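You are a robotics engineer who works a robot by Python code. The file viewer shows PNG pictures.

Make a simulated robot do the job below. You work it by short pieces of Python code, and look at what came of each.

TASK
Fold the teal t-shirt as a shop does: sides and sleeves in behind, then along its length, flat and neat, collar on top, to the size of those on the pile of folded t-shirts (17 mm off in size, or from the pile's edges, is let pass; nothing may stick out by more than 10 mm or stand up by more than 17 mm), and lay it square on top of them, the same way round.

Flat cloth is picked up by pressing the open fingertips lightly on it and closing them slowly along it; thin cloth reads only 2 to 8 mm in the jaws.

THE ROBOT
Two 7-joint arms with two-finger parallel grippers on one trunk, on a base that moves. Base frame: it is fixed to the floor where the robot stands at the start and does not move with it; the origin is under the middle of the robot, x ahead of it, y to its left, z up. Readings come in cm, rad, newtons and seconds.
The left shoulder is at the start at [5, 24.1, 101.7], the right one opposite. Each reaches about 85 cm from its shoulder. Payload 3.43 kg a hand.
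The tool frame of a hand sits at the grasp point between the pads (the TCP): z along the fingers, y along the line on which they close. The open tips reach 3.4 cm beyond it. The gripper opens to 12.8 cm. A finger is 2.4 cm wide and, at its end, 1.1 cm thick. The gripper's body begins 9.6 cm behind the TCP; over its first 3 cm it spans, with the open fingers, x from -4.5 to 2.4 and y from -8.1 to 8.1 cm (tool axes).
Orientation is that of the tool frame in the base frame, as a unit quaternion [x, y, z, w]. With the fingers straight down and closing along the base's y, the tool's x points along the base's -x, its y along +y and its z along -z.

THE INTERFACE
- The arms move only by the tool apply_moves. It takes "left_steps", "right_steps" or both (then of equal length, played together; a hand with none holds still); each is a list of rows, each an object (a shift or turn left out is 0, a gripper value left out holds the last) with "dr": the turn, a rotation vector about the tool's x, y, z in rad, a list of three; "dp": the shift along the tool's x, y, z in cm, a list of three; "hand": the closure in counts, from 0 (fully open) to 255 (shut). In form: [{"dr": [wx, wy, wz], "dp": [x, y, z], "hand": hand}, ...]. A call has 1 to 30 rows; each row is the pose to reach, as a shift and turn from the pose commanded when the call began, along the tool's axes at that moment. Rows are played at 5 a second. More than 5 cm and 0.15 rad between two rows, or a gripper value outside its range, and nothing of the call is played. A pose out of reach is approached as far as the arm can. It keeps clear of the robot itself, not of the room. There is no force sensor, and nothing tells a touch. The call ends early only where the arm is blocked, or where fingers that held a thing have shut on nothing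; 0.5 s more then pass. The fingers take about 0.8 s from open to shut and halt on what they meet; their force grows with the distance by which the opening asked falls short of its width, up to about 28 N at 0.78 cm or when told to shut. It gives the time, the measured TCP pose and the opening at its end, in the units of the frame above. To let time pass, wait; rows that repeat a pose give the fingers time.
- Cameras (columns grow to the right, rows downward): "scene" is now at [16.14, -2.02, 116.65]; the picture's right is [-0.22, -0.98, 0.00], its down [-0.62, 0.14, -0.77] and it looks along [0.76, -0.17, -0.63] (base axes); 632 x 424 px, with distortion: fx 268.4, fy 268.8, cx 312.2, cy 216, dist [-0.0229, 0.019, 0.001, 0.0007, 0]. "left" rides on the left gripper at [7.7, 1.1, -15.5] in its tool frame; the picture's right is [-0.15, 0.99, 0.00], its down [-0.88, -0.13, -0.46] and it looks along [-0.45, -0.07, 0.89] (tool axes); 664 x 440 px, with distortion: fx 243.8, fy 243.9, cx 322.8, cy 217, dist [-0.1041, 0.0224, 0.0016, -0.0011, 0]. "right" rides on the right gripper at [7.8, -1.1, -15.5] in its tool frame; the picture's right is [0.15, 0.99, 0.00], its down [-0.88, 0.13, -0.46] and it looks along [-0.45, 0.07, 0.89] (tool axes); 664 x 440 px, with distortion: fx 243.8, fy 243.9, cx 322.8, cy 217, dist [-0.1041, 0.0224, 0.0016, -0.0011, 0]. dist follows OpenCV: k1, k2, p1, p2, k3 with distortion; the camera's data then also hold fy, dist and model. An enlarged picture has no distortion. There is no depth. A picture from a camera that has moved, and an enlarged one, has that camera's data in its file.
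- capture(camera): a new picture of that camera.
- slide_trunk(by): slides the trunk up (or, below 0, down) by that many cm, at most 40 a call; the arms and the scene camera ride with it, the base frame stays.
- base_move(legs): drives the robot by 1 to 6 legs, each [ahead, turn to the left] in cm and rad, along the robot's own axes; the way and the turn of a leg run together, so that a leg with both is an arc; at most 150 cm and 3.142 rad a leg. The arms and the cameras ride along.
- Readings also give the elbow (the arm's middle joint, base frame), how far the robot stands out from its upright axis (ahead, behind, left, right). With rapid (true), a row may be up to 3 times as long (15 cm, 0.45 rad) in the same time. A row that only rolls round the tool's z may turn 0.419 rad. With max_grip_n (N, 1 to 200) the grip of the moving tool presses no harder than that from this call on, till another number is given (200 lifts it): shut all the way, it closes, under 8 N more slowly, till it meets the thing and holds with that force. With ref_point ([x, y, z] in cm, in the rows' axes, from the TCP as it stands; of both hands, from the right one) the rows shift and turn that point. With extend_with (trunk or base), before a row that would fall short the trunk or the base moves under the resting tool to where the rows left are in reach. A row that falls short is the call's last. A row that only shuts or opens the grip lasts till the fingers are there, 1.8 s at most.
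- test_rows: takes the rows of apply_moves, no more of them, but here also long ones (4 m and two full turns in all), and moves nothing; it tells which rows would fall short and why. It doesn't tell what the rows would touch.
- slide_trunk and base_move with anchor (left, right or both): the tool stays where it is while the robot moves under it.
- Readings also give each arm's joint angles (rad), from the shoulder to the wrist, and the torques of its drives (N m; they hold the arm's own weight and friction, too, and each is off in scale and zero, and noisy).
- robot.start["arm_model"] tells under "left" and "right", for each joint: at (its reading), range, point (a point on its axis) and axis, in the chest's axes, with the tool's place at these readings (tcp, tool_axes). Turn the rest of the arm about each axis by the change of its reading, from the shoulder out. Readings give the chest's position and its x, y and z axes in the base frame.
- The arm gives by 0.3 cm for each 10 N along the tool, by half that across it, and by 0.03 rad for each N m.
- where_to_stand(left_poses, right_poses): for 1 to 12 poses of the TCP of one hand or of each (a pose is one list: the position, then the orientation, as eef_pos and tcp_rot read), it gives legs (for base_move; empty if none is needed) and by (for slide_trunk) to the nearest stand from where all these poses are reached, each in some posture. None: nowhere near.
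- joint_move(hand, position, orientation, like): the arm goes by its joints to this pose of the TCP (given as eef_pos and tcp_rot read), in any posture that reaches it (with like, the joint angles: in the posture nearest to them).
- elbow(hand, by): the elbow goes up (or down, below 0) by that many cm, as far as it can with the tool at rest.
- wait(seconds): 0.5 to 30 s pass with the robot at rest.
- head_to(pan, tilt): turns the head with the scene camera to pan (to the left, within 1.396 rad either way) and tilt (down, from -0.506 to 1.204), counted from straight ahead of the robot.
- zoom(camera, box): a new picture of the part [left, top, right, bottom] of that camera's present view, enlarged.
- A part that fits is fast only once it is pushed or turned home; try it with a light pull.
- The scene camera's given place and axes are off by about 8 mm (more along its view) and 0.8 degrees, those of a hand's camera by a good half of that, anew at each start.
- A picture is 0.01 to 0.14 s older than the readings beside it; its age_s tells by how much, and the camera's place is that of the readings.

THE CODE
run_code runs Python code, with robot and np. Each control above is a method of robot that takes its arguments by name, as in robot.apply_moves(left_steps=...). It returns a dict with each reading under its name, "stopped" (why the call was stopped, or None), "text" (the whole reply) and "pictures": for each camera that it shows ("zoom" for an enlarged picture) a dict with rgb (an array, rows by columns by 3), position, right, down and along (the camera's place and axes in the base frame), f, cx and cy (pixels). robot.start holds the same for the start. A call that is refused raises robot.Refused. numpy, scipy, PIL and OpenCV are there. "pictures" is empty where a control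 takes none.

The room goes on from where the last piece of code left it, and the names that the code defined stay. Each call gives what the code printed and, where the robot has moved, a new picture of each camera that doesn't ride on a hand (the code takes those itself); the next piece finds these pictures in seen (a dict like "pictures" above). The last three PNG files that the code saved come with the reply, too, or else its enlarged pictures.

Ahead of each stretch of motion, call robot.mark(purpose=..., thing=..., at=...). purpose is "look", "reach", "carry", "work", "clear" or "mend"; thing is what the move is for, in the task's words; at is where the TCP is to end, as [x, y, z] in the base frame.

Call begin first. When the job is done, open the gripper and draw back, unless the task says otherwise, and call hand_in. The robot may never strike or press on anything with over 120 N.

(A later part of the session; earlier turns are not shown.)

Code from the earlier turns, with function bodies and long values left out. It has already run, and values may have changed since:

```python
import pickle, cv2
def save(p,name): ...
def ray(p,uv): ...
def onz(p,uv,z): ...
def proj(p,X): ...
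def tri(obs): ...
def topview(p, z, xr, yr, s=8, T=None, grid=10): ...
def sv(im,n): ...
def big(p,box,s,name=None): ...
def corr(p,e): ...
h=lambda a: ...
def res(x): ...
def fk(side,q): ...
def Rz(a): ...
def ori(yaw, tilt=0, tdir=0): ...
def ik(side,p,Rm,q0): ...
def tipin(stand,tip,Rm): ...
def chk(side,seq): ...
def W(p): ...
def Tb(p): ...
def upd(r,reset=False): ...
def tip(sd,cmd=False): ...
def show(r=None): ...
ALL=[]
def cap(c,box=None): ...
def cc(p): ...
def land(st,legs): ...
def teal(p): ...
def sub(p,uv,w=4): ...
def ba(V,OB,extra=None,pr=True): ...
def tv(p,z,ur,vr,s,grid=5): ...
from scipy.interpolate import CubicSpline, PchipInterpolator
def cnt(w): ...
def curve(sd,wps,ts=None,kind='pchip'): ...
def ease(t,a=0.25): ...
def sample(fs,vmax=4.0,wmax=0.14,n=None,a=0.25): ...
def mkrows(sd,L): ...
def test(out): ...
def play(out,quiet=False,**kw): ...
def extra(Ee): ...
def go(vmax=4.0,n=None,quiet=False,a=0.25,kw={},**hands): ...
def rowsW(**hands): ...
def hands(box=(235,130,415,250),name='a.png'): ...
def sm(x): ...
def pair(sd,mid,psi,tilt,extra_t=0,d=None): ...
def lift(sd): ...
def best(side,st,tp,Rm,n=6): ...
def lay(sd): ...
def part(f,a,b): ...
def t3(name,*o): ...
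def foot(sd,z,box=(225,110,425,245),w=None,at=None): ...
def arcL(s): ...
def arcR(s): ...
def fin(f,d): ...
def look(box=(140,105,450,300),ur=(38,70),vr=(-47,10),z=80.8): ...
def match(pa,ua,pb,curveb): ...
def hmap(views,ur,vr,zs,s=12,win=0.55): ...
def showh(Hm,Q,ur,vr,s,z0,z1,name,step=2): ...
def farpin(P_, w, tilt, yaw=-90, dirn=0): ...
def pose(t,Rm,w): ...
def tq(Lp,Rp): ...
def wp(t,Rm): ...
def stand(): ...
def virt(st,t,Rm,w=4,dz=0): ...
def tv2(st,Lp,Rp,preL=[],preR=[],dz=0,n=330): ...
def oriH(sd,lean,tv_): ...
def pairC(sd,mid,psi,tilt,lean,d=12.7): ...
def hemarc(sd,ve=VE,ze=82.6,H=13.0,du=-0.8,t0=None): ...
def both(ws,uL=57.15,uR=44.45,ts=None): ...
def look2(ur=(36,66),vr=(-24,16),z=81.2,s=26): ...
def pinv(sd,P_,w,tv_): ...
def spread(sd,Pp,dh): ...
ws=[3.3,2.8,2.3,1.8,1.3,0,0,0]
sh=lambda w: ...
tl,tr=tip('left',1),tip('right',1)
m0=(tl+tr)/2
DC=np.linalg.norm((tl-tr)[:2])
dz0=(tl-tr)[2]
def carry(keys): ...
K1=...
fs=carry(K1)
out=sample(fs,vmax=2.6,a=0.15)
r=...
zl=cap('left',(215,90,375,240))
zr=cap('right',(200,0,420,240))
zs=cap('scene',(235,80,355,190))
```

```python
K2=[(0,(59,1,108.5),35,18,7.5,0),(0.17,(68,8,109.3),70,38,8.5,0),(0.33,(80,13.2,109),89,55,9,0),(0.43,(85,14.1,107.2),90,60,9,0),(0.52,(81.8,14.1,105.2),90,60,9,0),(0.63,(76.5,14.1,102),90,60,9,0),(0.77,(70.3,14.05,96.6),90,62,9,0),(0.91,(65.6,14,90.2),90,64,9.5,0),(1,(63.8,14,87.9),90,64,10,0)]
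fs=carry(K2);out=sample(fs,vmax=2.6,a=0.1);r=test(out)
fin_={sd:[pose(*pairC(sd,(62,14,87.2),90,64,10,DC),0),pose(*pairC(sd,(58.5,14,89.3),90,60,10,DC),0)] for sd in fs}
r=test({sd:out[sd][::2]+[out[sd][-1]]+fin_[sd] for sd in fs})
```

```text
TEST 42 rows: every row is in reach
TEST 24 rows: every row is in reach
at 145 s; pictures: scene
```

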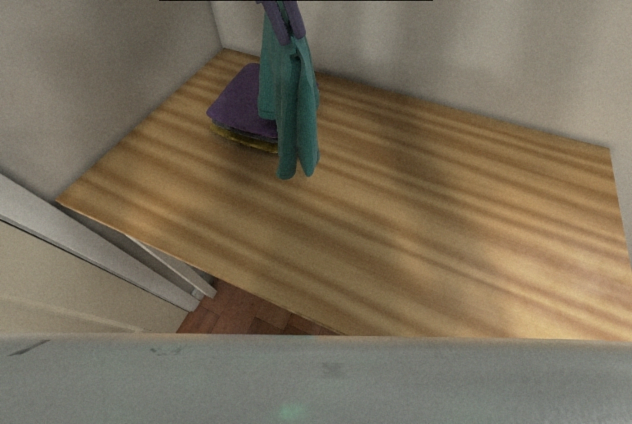

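```python
cand=[p for p in ALL if p['cam']=='left' and 'dist' in p and p['position'][2]>130]
for p in cand[-1:]:
    q=cc(p);o=Tb(q['position']);print(o)
    for uv in((612,360),(650,420),(660,432)):
        d=Tb(ray(q,uv)[0]);print(uv,o+d*(39.5-o[1])/d[1])
r=play(sample({sd:part(fs[sd],0,0.43) for sd in fs},vmax=2.6,a=0.25))
pl,pr=cap('left'),cap('right');sv(np.hstack([pl['rgb'],pr['rgb']]),'a.png');big(cap('scene',(170,0,380,160)),(0,0,632,421),2,'b.png')
```

```text
[ 53.58  -5.74 132.63]
(612, 360) [21.92 39.5  94.7 ]
(650, 420) [ 22.35  39.5  103.03]
(660, 432) [ 22.27  39.5  104.15]
t 149.8 stopped None stand [ 14.1  -22.14] 23.7 chest z 110.9 out [83.0, 28.0, 40.0, 30.0]
  left tip [ 85.03  20.46 107.3 ] cmd [ 85.    20.45 107.2 ] w 0.25 elb [ 32.16  22.42 117.9 ] q [ 1.83  0.36 -1.8   0.78 -1.01  0.62  1.32] tq [16.8   0.19  5.2  -1.27  0.11 -1.15  0.04]
  right tip [ 85.01   7.75 107.13] cmd [ 85.     7.75 107.2 ] w 0.47 elb [ 51.4  -24.56 122.99] q [ 2.01 -0.16 -2.12  0.86 -1.89  1.08 -0.05] tq [16.56  2.04  3.1  -4.4  -1.04 -0.08 -0.05]
at 150 s; pictures: scene, a.png, b.png
```

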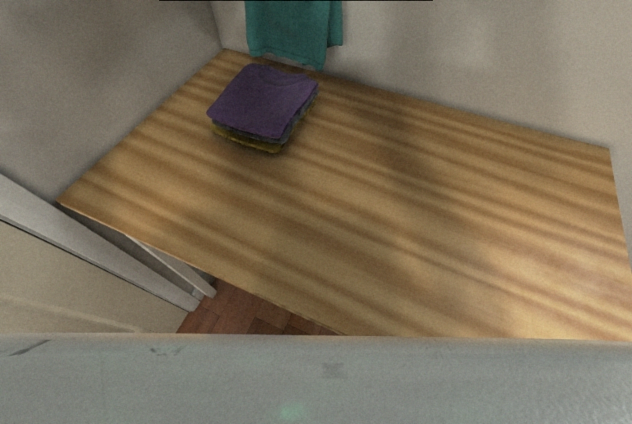

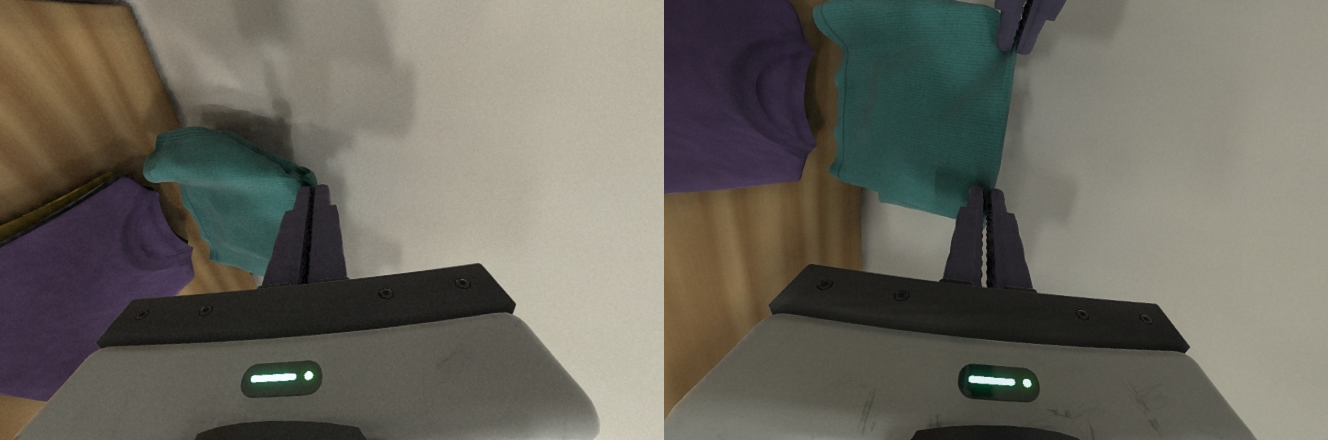

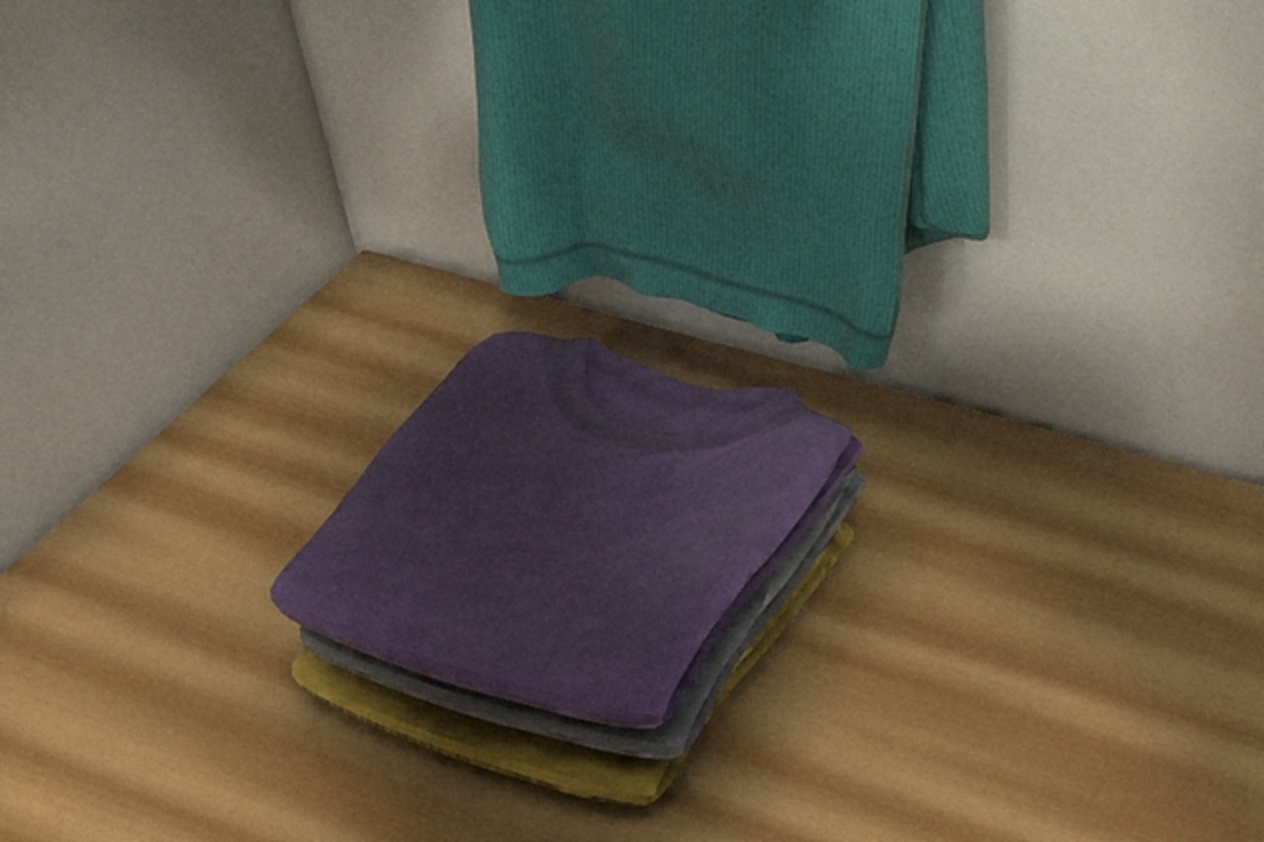

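```python
zs=ALL[-1];ps,prr,pll=cc(zs),cc(pr),cc(pl)
for n,o in(('hem R',[(ps,h((880,366))),(prr,(165,171))]),('hem L',[(ps,h((503,292))),(prr,(150,14)),(pll,(145,177))]),('shoulder R',[(ps,h((989,238))),(prr,(219,203))])):
    X,e=tri(o);print(n,Tb(X),e)
```

```text
hem R [84.21  5.98 85.65] [0.35, 0.35]
hem L [81.23 22.48 87.01] [0.43, 0.32, 0.16]
shoulder R [88.71  2.53 90.  ] [0.14, 0.14]
at 150 s; pictures: none, as the robot has not moved
```

```python
zs=cap('scene',(235,0,355,80));big(zs,(0,0,632,421),2,'a.png');zr=cap('right',(130,0,380,240));big(zr,(0,0,664,440),2,'b.png');zl=cap('left',(120,110,345,285));big(zl,(0,0,664,440),2,'c.png')
```

```text
at 151 s; pictures: a.png, b.png, c.png
```

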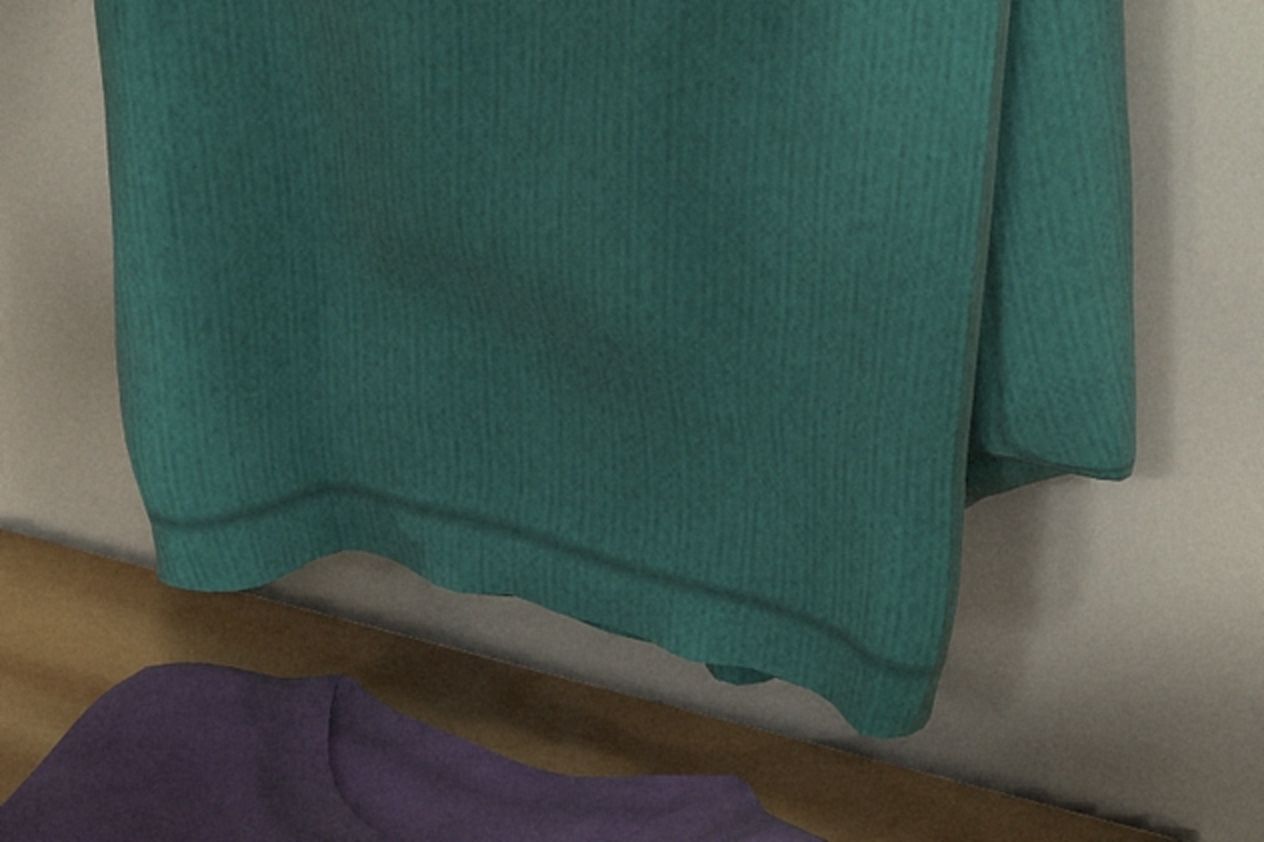

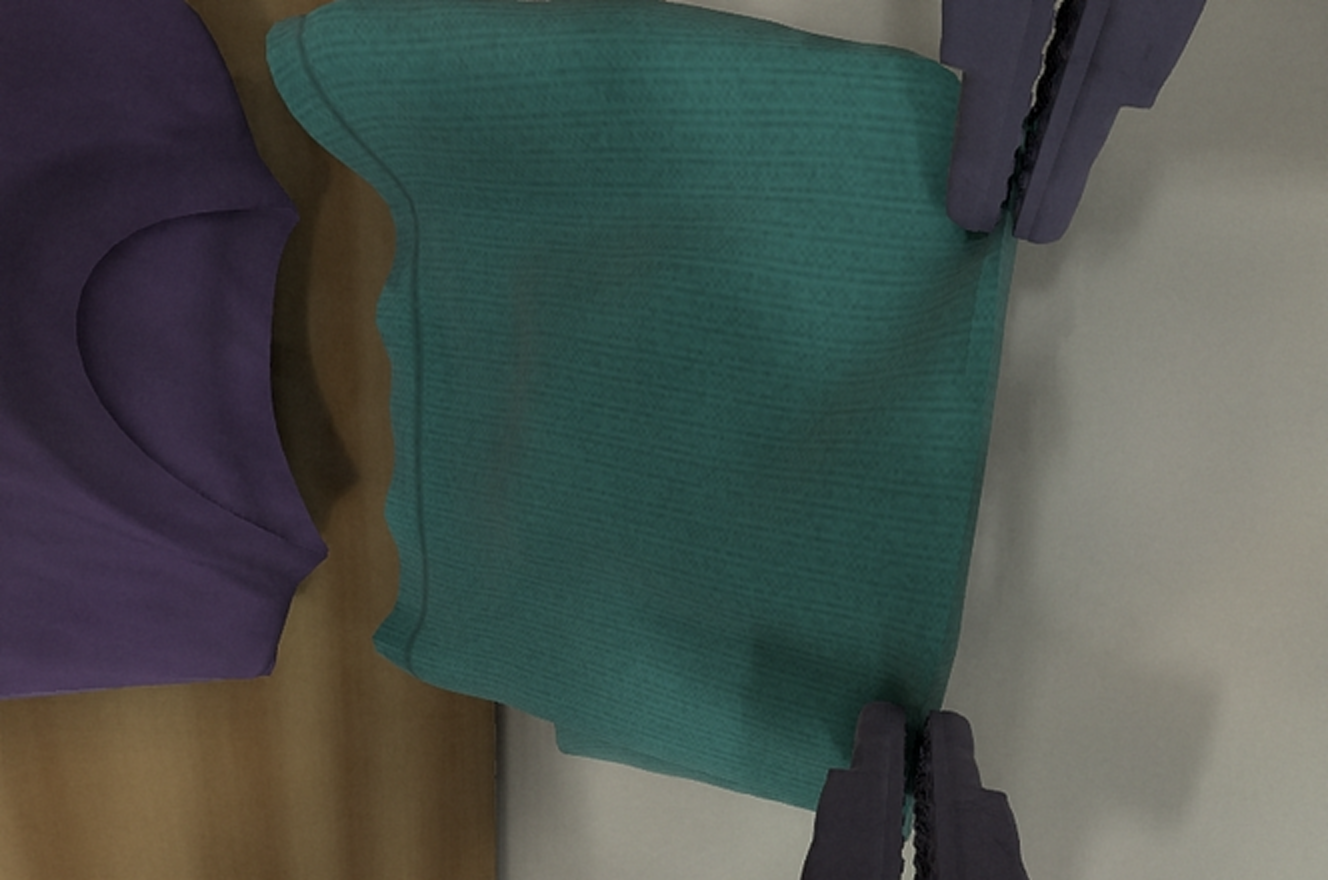

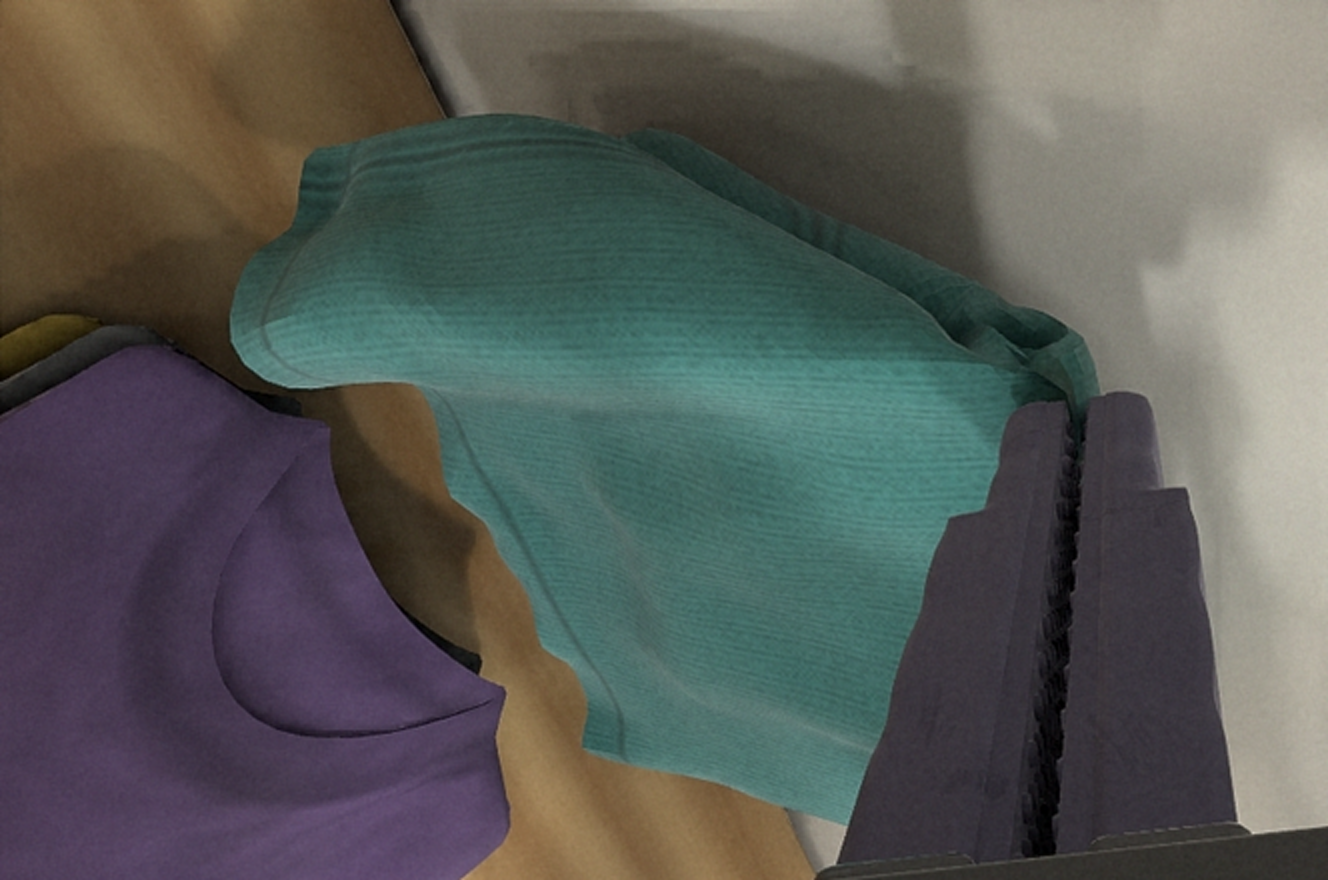

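```python
r=robot.elbow(hand='left',by=6);upd(r);show()
K3=[(0,(85,14.1,107.2),90,60,9,0),(0.09,(84.3,14.1,105.2),90,60,9,0),(0.19,(81.3,14.1,104),90,60,9,0),(0.36,(76.5,14.1,101.6),90,60,9,0),(0.6,(70.3,14.1,96.4),90,62,9,0),(0.86,(65.6,14.1,90.2),90,64,9.5,0),(1,(63.8,14.1,87.9),90,64,10,0)]
fs=carry(K3)
out=sample({sd:part(fs[sd],0,0.6) for sd in fs},vmax=1.8,a=0.2);r=test(out)
if 'every row' in r['text']:
    r=play(out);pl,pr=cap('left'),cap('right');sv(np.hstack([pl['rgb'],pr['rgb']]),'a.png');big(cap('scene',(170,0,380,160)),(0,0,632,421),2,'b.png')
```

```text
t 152.3 stopped None stand [ 14.1  -22.14] 23.7 chest z 110.81 out [83.0, 28.0, 36.0, 30.0]
  left tip [ 85.    20.5  107.28] cmd [ 85.    20.45 107.2 ] w 0.25 elb [ 32.63  18.64 123.5 ] q [ 2.05  0.22 -2.53  0.78  0.04  0.49  0.86] tq [17.47 -0.51  3.45 -5.45  0.36 -0.85  0.01]
  right tip [ 85.01   7.73 107.16] cmd [ 85.     7.75 107.2 ] w 0.47 elb [ 51.4  -24.56 122.9 ] q [ 2.02 -0.16 -2.11  0.86 -1.89  1.08 -0.05] tq [16.01  1.58  3.31 -4.19 -0.99 -0.04 -0.07]
TEST 16 rows: every row is in reach
t 156.1 stopped None stand [ 14.1  -22.14] 23.7 chest z 110.88 out [69.0, 28.0, 51.0, 30.0]
  left tip [70.34 20.5  96.48] cmd [70.3  20.45 96.4 ] w 0.25 elb [ 20.52  28.81 123.  ] q [ 2.17  0.73 -2.51  1.69 -0.35 -0.05  0.9 ] tq [12.82 -2.69  6.64 -2.92 -0.07 -0.75  0.  ]
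  right tip [70.26  7.76 96.38] cmd [70.3   7.75 96.4 ] w 0.47 elb [ 50.87 -23.25 122.  ] q [ 1.99 -0.21 -2.1   1.42 -2.13  1.38  0.54] tq [13.06  2.31  4.14 -3.17 -0.95  0.49 -0.1 ]
at 157 s; pictures: scene, a.png, b.png
```

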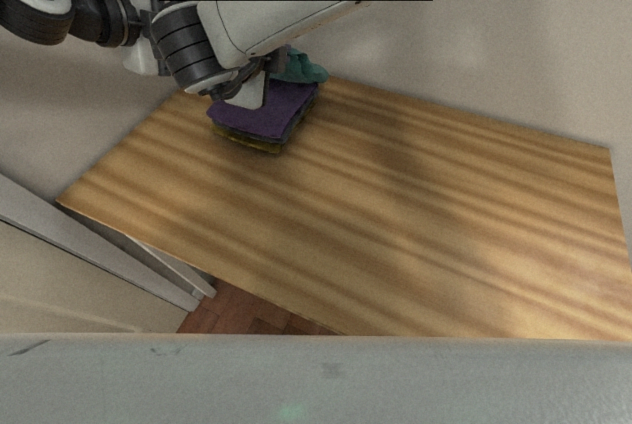

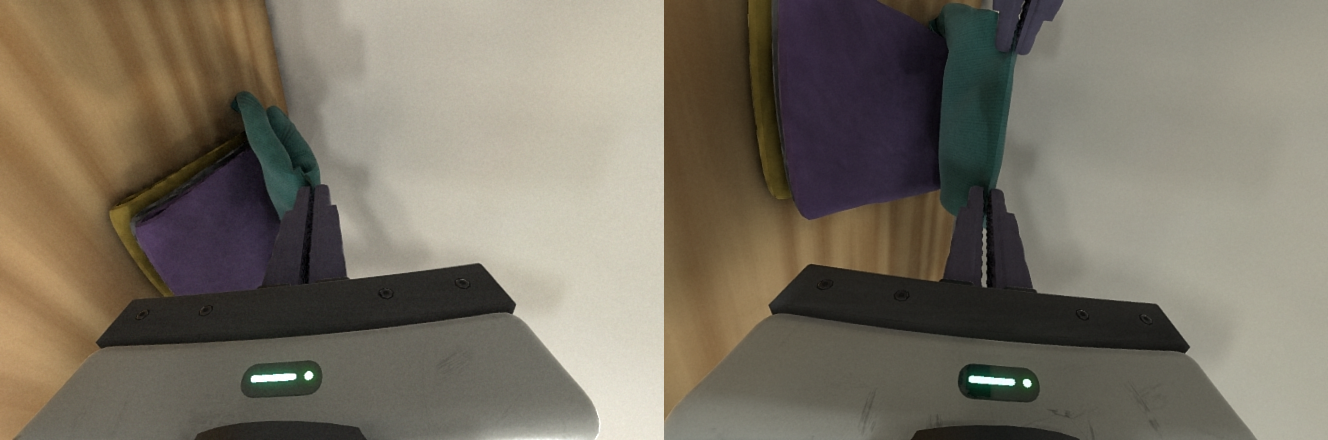

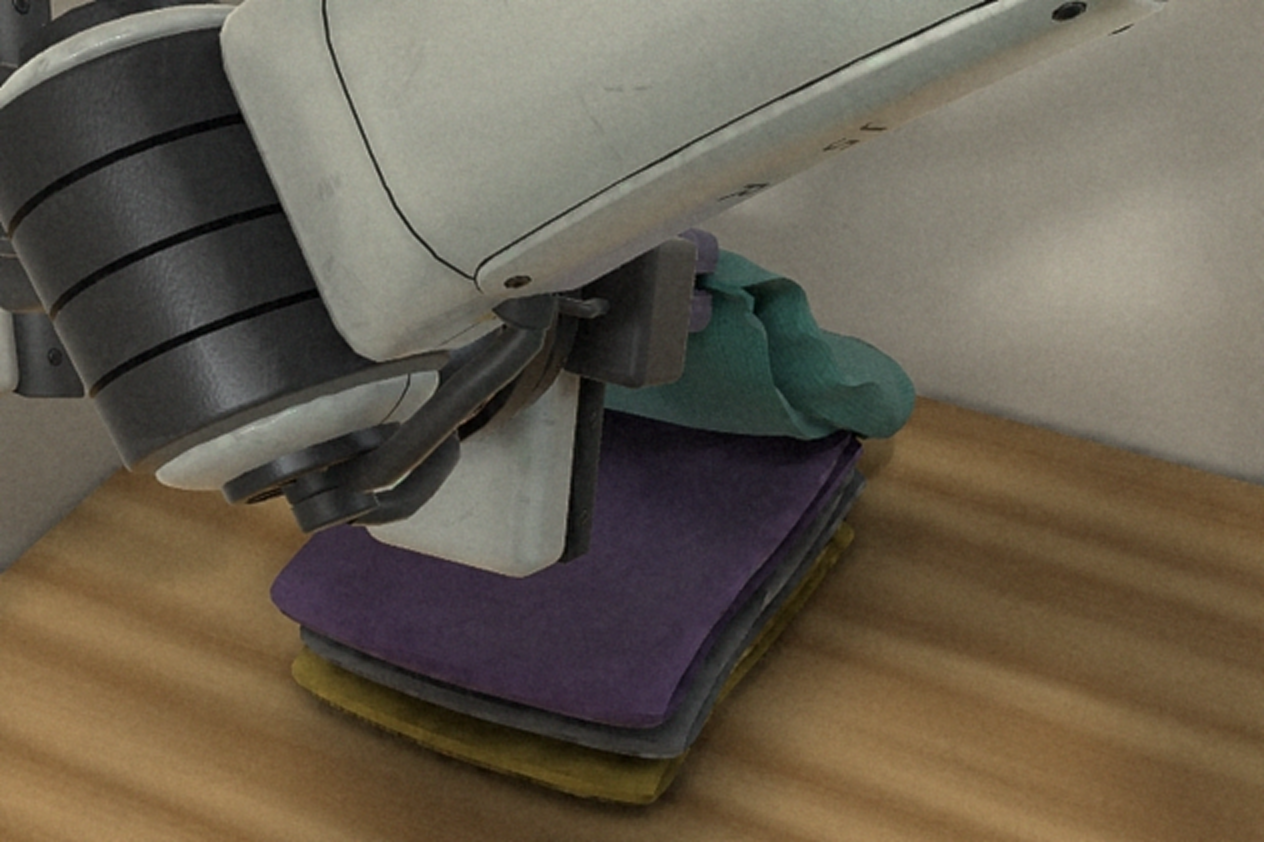

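```python
show()
import inspect
ps=cap('scene'); pl=cap('left'); pr=cap('right')
from PIL import Image
Image.fromarray(ps['rgb']).resize((1264,848),Image.LANCZOS).save('s.png')
Image.fromarray(pl['rgb']).resize((1328,880),Image.LANCZOS).save('l.png')
Image.fromarray(pr['rgb']).resize((1328,880),Image.LANCZOS).save('r.png')
```

```text
t 156.1 stopped None stand [ 14.1  -22.14] 23.7 chest z 110.88 out [69.0, 28.0, 51.0, 30.0]
  left tip [70.34 20.5  96.48] cmd [70.3  20.45 96.4 ] w 0.25 elb [ 20.52  28.81 123.  ] q [ 2.17  0.73 -2.51  1.69 -0.35 -0.05  0.9 ] tq [12.82 -2.69  6.64 -2.92 -0.07 -0.75  0.  ]
  right tip [70.26  7.76 96.38] cmd [70.3   7.75 96.4 ] w 0.47 elb [ 50.87 -23.25 122.  ] q [ 1.99 -0.21 -2.1   1.42 -2.13  1.38  0.54] tq [13.06  2.31  4.14 -3.17 -0.95  0.49 -0.1 ]
at 160 s; pictures: s.png, l.png, r.png
```

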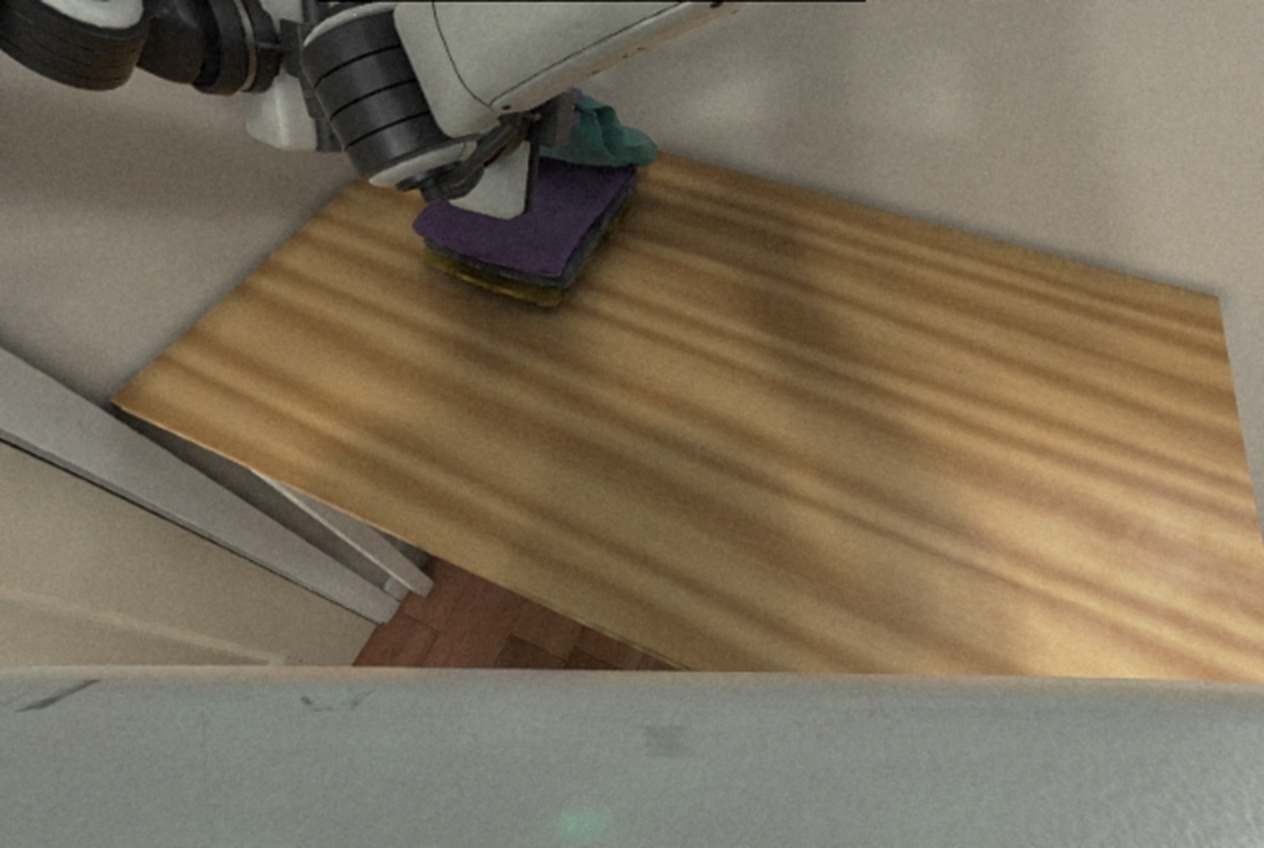

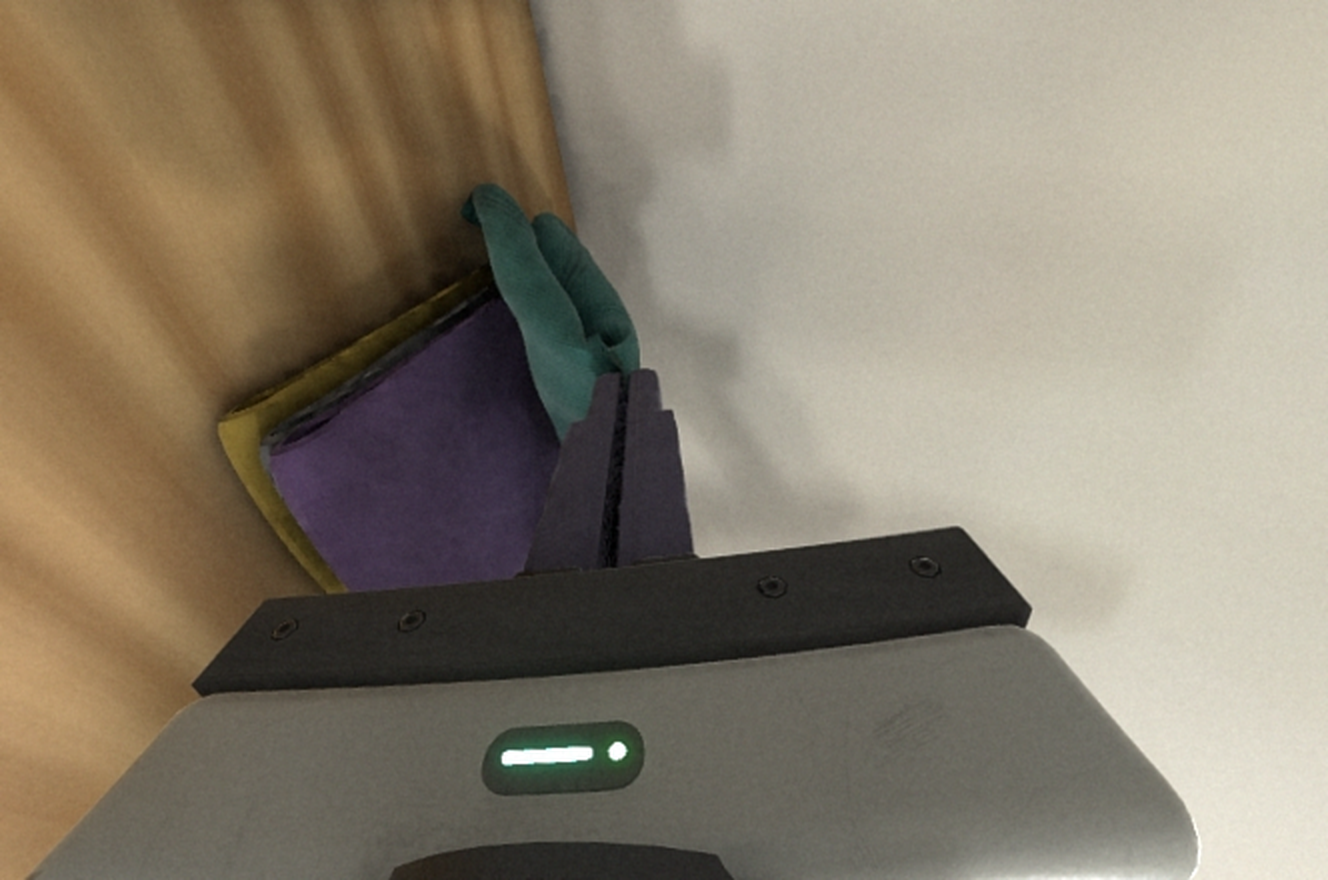

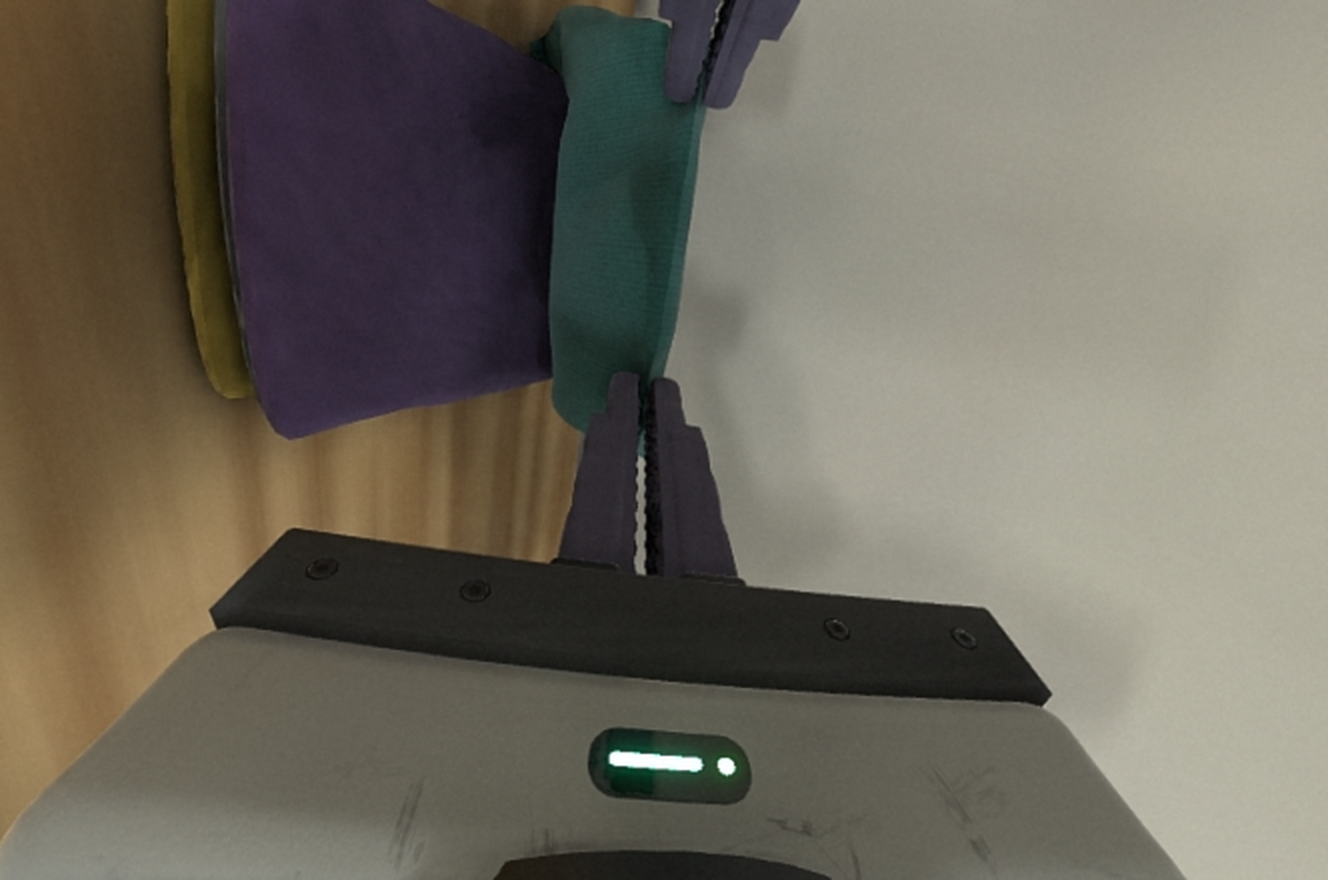

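```python
zl=cap('left',(190,70,400,230)); zr=cap('right',(220,0,420,240)); zs=cap('scene',(250,20,350,110))
big(zl,(0,0,zl['rgb'].shape[1],zl['rgb'].shape[0]),2,'a.png')
big(zr,(0,0,zr['rgb'].shape[1],zr['rgb'].shape[0]),2,'b.png')
big(zs,(0,0,zs['rgb'].shape[1],zs['rgb'].shape[0]),2,'c.png')
print(zl['rgb'].shape,zr['rgb'].shape,zs['rgb'].shape)
for p in (zl,zr,zs): print(Tb(p['position']))
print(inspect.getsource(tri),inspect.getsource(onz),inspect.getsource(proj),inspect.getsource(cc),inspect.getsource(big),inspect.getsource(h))
```

```text
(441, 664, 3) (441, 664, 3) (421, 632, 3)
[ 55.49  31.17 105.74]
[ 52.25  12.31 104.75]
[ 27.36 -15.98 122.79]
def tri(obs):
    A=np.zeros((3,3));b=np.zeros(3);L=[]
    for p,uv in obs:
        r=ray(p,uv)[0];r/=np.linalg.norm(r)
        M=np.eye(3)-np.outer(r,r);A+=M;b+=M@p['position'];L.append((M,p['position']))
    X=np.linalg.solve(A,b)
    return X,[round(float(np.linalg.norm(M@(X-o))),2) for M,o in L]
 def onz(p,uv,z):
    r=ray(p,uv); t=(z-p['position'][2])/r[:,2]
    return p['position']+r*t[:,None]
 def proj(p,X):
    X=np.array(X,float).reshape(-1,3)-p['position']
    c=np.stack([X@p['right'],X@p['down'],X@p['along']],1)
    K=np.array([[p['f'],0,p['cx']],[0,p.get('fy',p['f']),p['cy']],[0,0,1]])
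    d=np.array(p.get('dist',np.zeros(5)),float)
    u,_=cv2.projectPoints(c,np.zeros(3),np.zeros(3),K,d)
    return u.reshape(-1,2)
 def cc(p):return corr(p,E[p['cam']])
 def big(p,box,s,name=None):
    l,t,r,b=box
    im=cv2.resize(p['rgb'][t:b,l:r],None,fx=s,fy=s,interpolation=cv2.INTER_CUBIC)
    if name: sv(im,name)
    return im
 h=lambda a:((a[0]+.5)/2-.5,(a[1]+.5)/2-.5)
at 164 s; pictures: a.png, b.png, c.png
```

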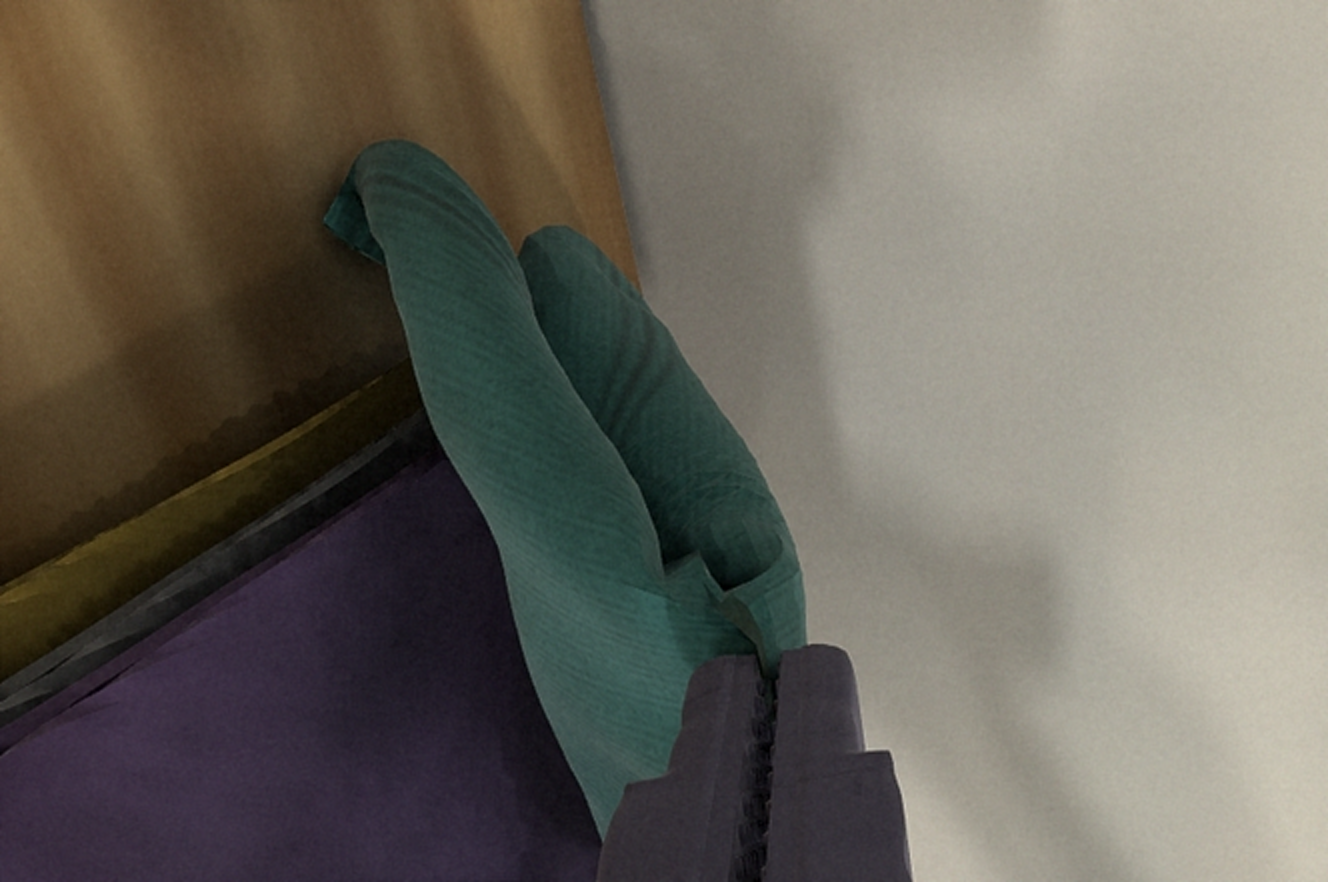

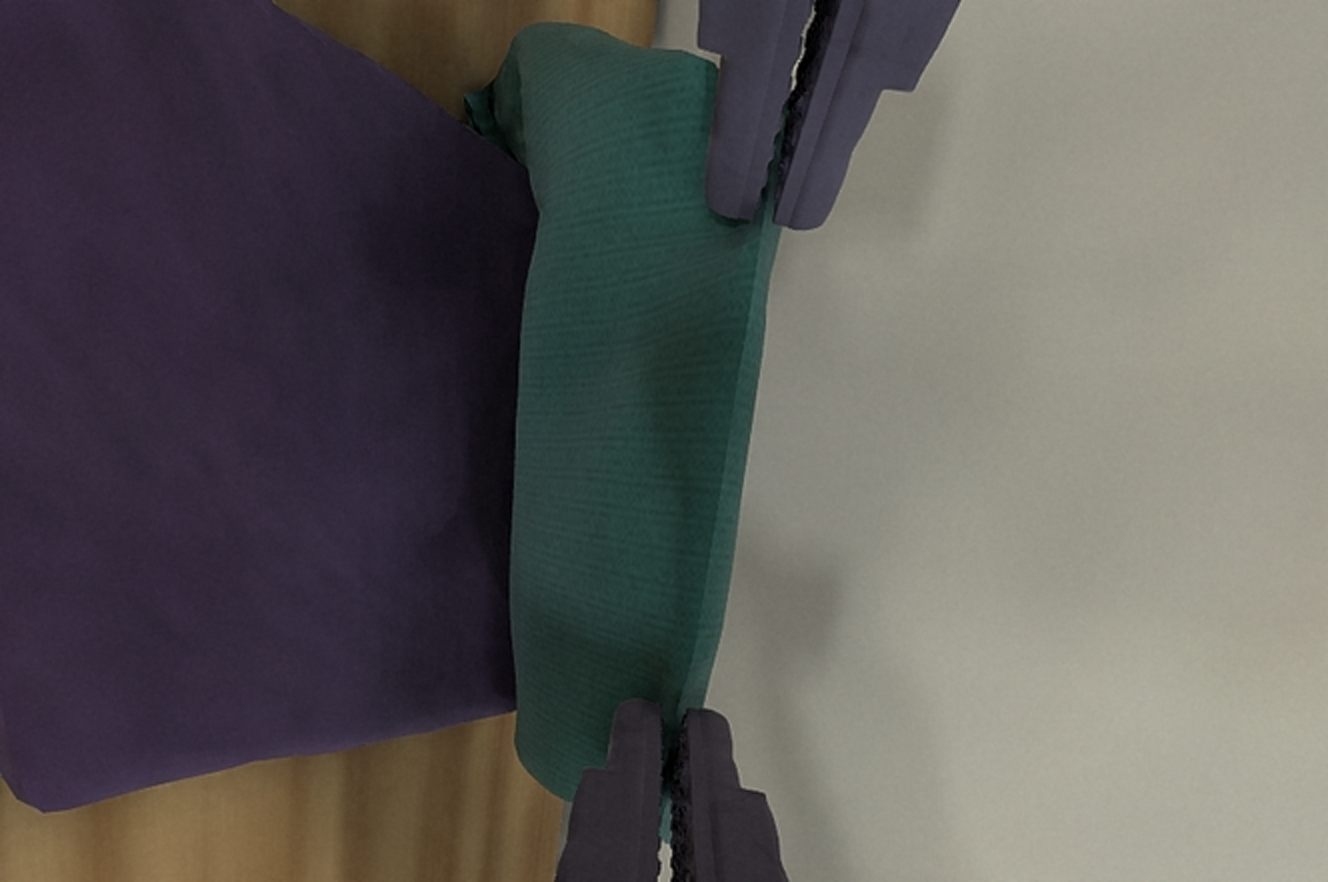

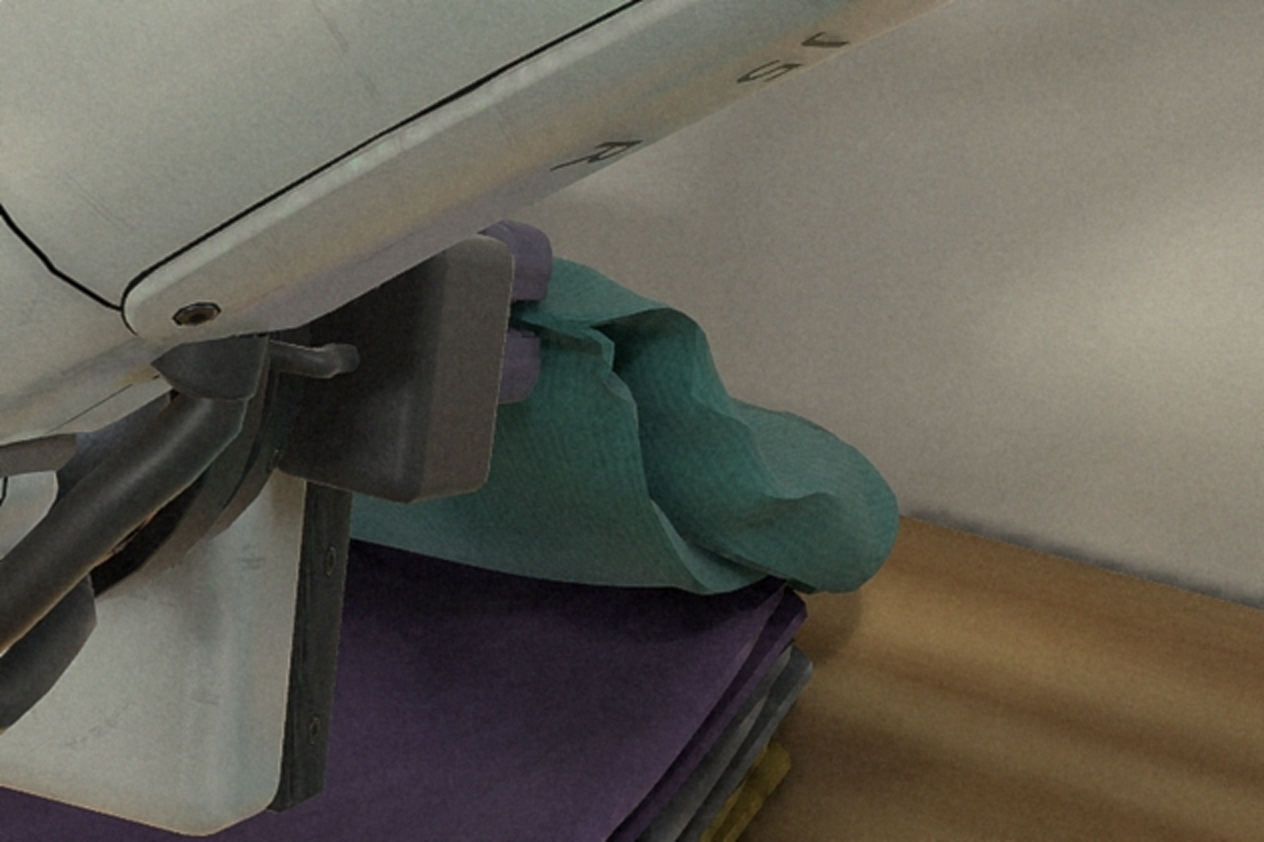

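```python
show()
for nm,a,b in [('hem corner',(324,222),(465,97)),('hem2',(383,262),(505,150))]:
    X,e=tri([(cc(zl),h(a)),(cc(zr),h(b))]);print(nm,Tb(X),e)
# silhouette rays
for z in (82,84,86,88):
    print(z,'L bulge',Tb(onz(cc(zl),h((395,140)),z)[0]).round(1),'R bulge',Tb(onz(cc(zr),h((545,24)),z)[0]).round(1),'L collar side',Tb(onz(cc(zl),h((555,226)),z)[0]).round(1))
for z in (84,85,86):
    print(z,'R contact',[Tb(onz(cc(zr),h(q),z)[0]).round(1) for q in [(538,215),(516,420),(512,620),(516,740),(560,798)]])
    print(z,'S',[Tb(onz(cc(zs),h(q),z)[0]).round(1) for q in [(355,540),(700,592),(860,588),(897,515)]])
```

```text
t 156.1 stopped None stand [ 14.1  -22.14] 23.7 chest z 110.88 out [69.0, 28.0, 51.0, 30.0]
  left tip [70.34 20.5  96.48] cmd [70.3  20.45 96.4 ] w 0.25 elb [ 20.52  28.81 123.  ] q [ 2.17  0.73 -2.51  1.69 -0.35 -0.05  0.9 ] tq [12.82 -2.69  6.64 -2.92 -0.07 -0.75  0.  ]
  right tip [70.26  7.76 96.38] cmd [70.3   7.75 96.4 ] w 0.47 elb [ 50.87 -23.25 122.  ] q [ 1.99 -0.21 -2.1   1.42 -2.13  1.38  0.54] tq [13.06  2.31  4.14 -3.17 -0.95  0.49 -0.1 ]
hem corner [79.38 26.51 80.3 ] [0.1, 0.1]
hem2 [80.23 25.35 81.27] [0.35, 0.35]
82 L bulge [80.6 28.  82. ] R bulge [81.5 29.6 82. ] L collar side [85.7 24.8 82. ]
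84 L bulge [78.6 28.3 84. ] R bulge [78.9 28.1 84. ] L collar side [83.2 25.4 84. ]
86 L bulge [76.5 28.5 86. ] R bulge [76.3 26.6 86. ] L collar side [80.7 25.9 86. ]
88 L bulge [74.4 28.8 88. ] R bulge [73.8 25.1 88. ] L collar side [78.2 26.5 88. ]
84 R contact [array([79.5, 22.8, 84. ]), array([79.2, 16.1, 84. ]), array([80.1,  8.6, 84. ]), array([81.2,  3.3, 84. ]), array([85.4, -0.3, 84. ])]
84 S [array([79. , 16.8, 84. ]), array([80.7,  7.8, 84. ]), array([82.5,  4.2, 84. ]), array([85.8,  4.5, 84. ])]
85 R contact [array([78.1, 22.3, 85. ]), array([77.9, 15.9, 85. ]), array([78.8,  8.8, 85. ]), array([79.8,  3.7, 85. ]), array([83.8,  0.3, 85. ])]
85 S [array([77.7, 15.9, 85. ]), array([79.3,  7.2, 85. ]), array([81.1,  3.7, 85. ]), array([84.3,  4. , 85. ])]
86 R contact [array([76.8, 21.8, 86. ]), array([76.6, 15.7, 86. ]), array([77.4,  9. , 86. ]), array([78.4,  4.2, 86. ]), array([82.2,  0.9, 86. ])]
86 S [array([76.3, 15.1, 86. ]), array([77.9,  6.6, 86. ]), array([79.7,  3.1, 86. ]), array([82.8,  3.4, 86. ])]
at 164 s; pictures: none, as the robot has not moved
```

```python
print(len(ALL))
idx=list(range(len(ALL)-42,len(ALL)-6))
ims=[]
for i in idx:
    im=cv2.resize(ALL[i]['rgb'],(330,220),interpolation=cv2.INTER_AREA).copy()
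    cv2.putText(im,f"{i} {ALL[i]['cam']}",(5,18),cv2.FONT_HERSHEY_SIMPLEX,0.6,(255,255,0),2)
    ims.append(im)
sv(np.vstack([np.hstack(ims[r*6:r*6+6]) for r in range(6)]),'a.png')
```

```text
148
at 164 s; pictures: a.png
```

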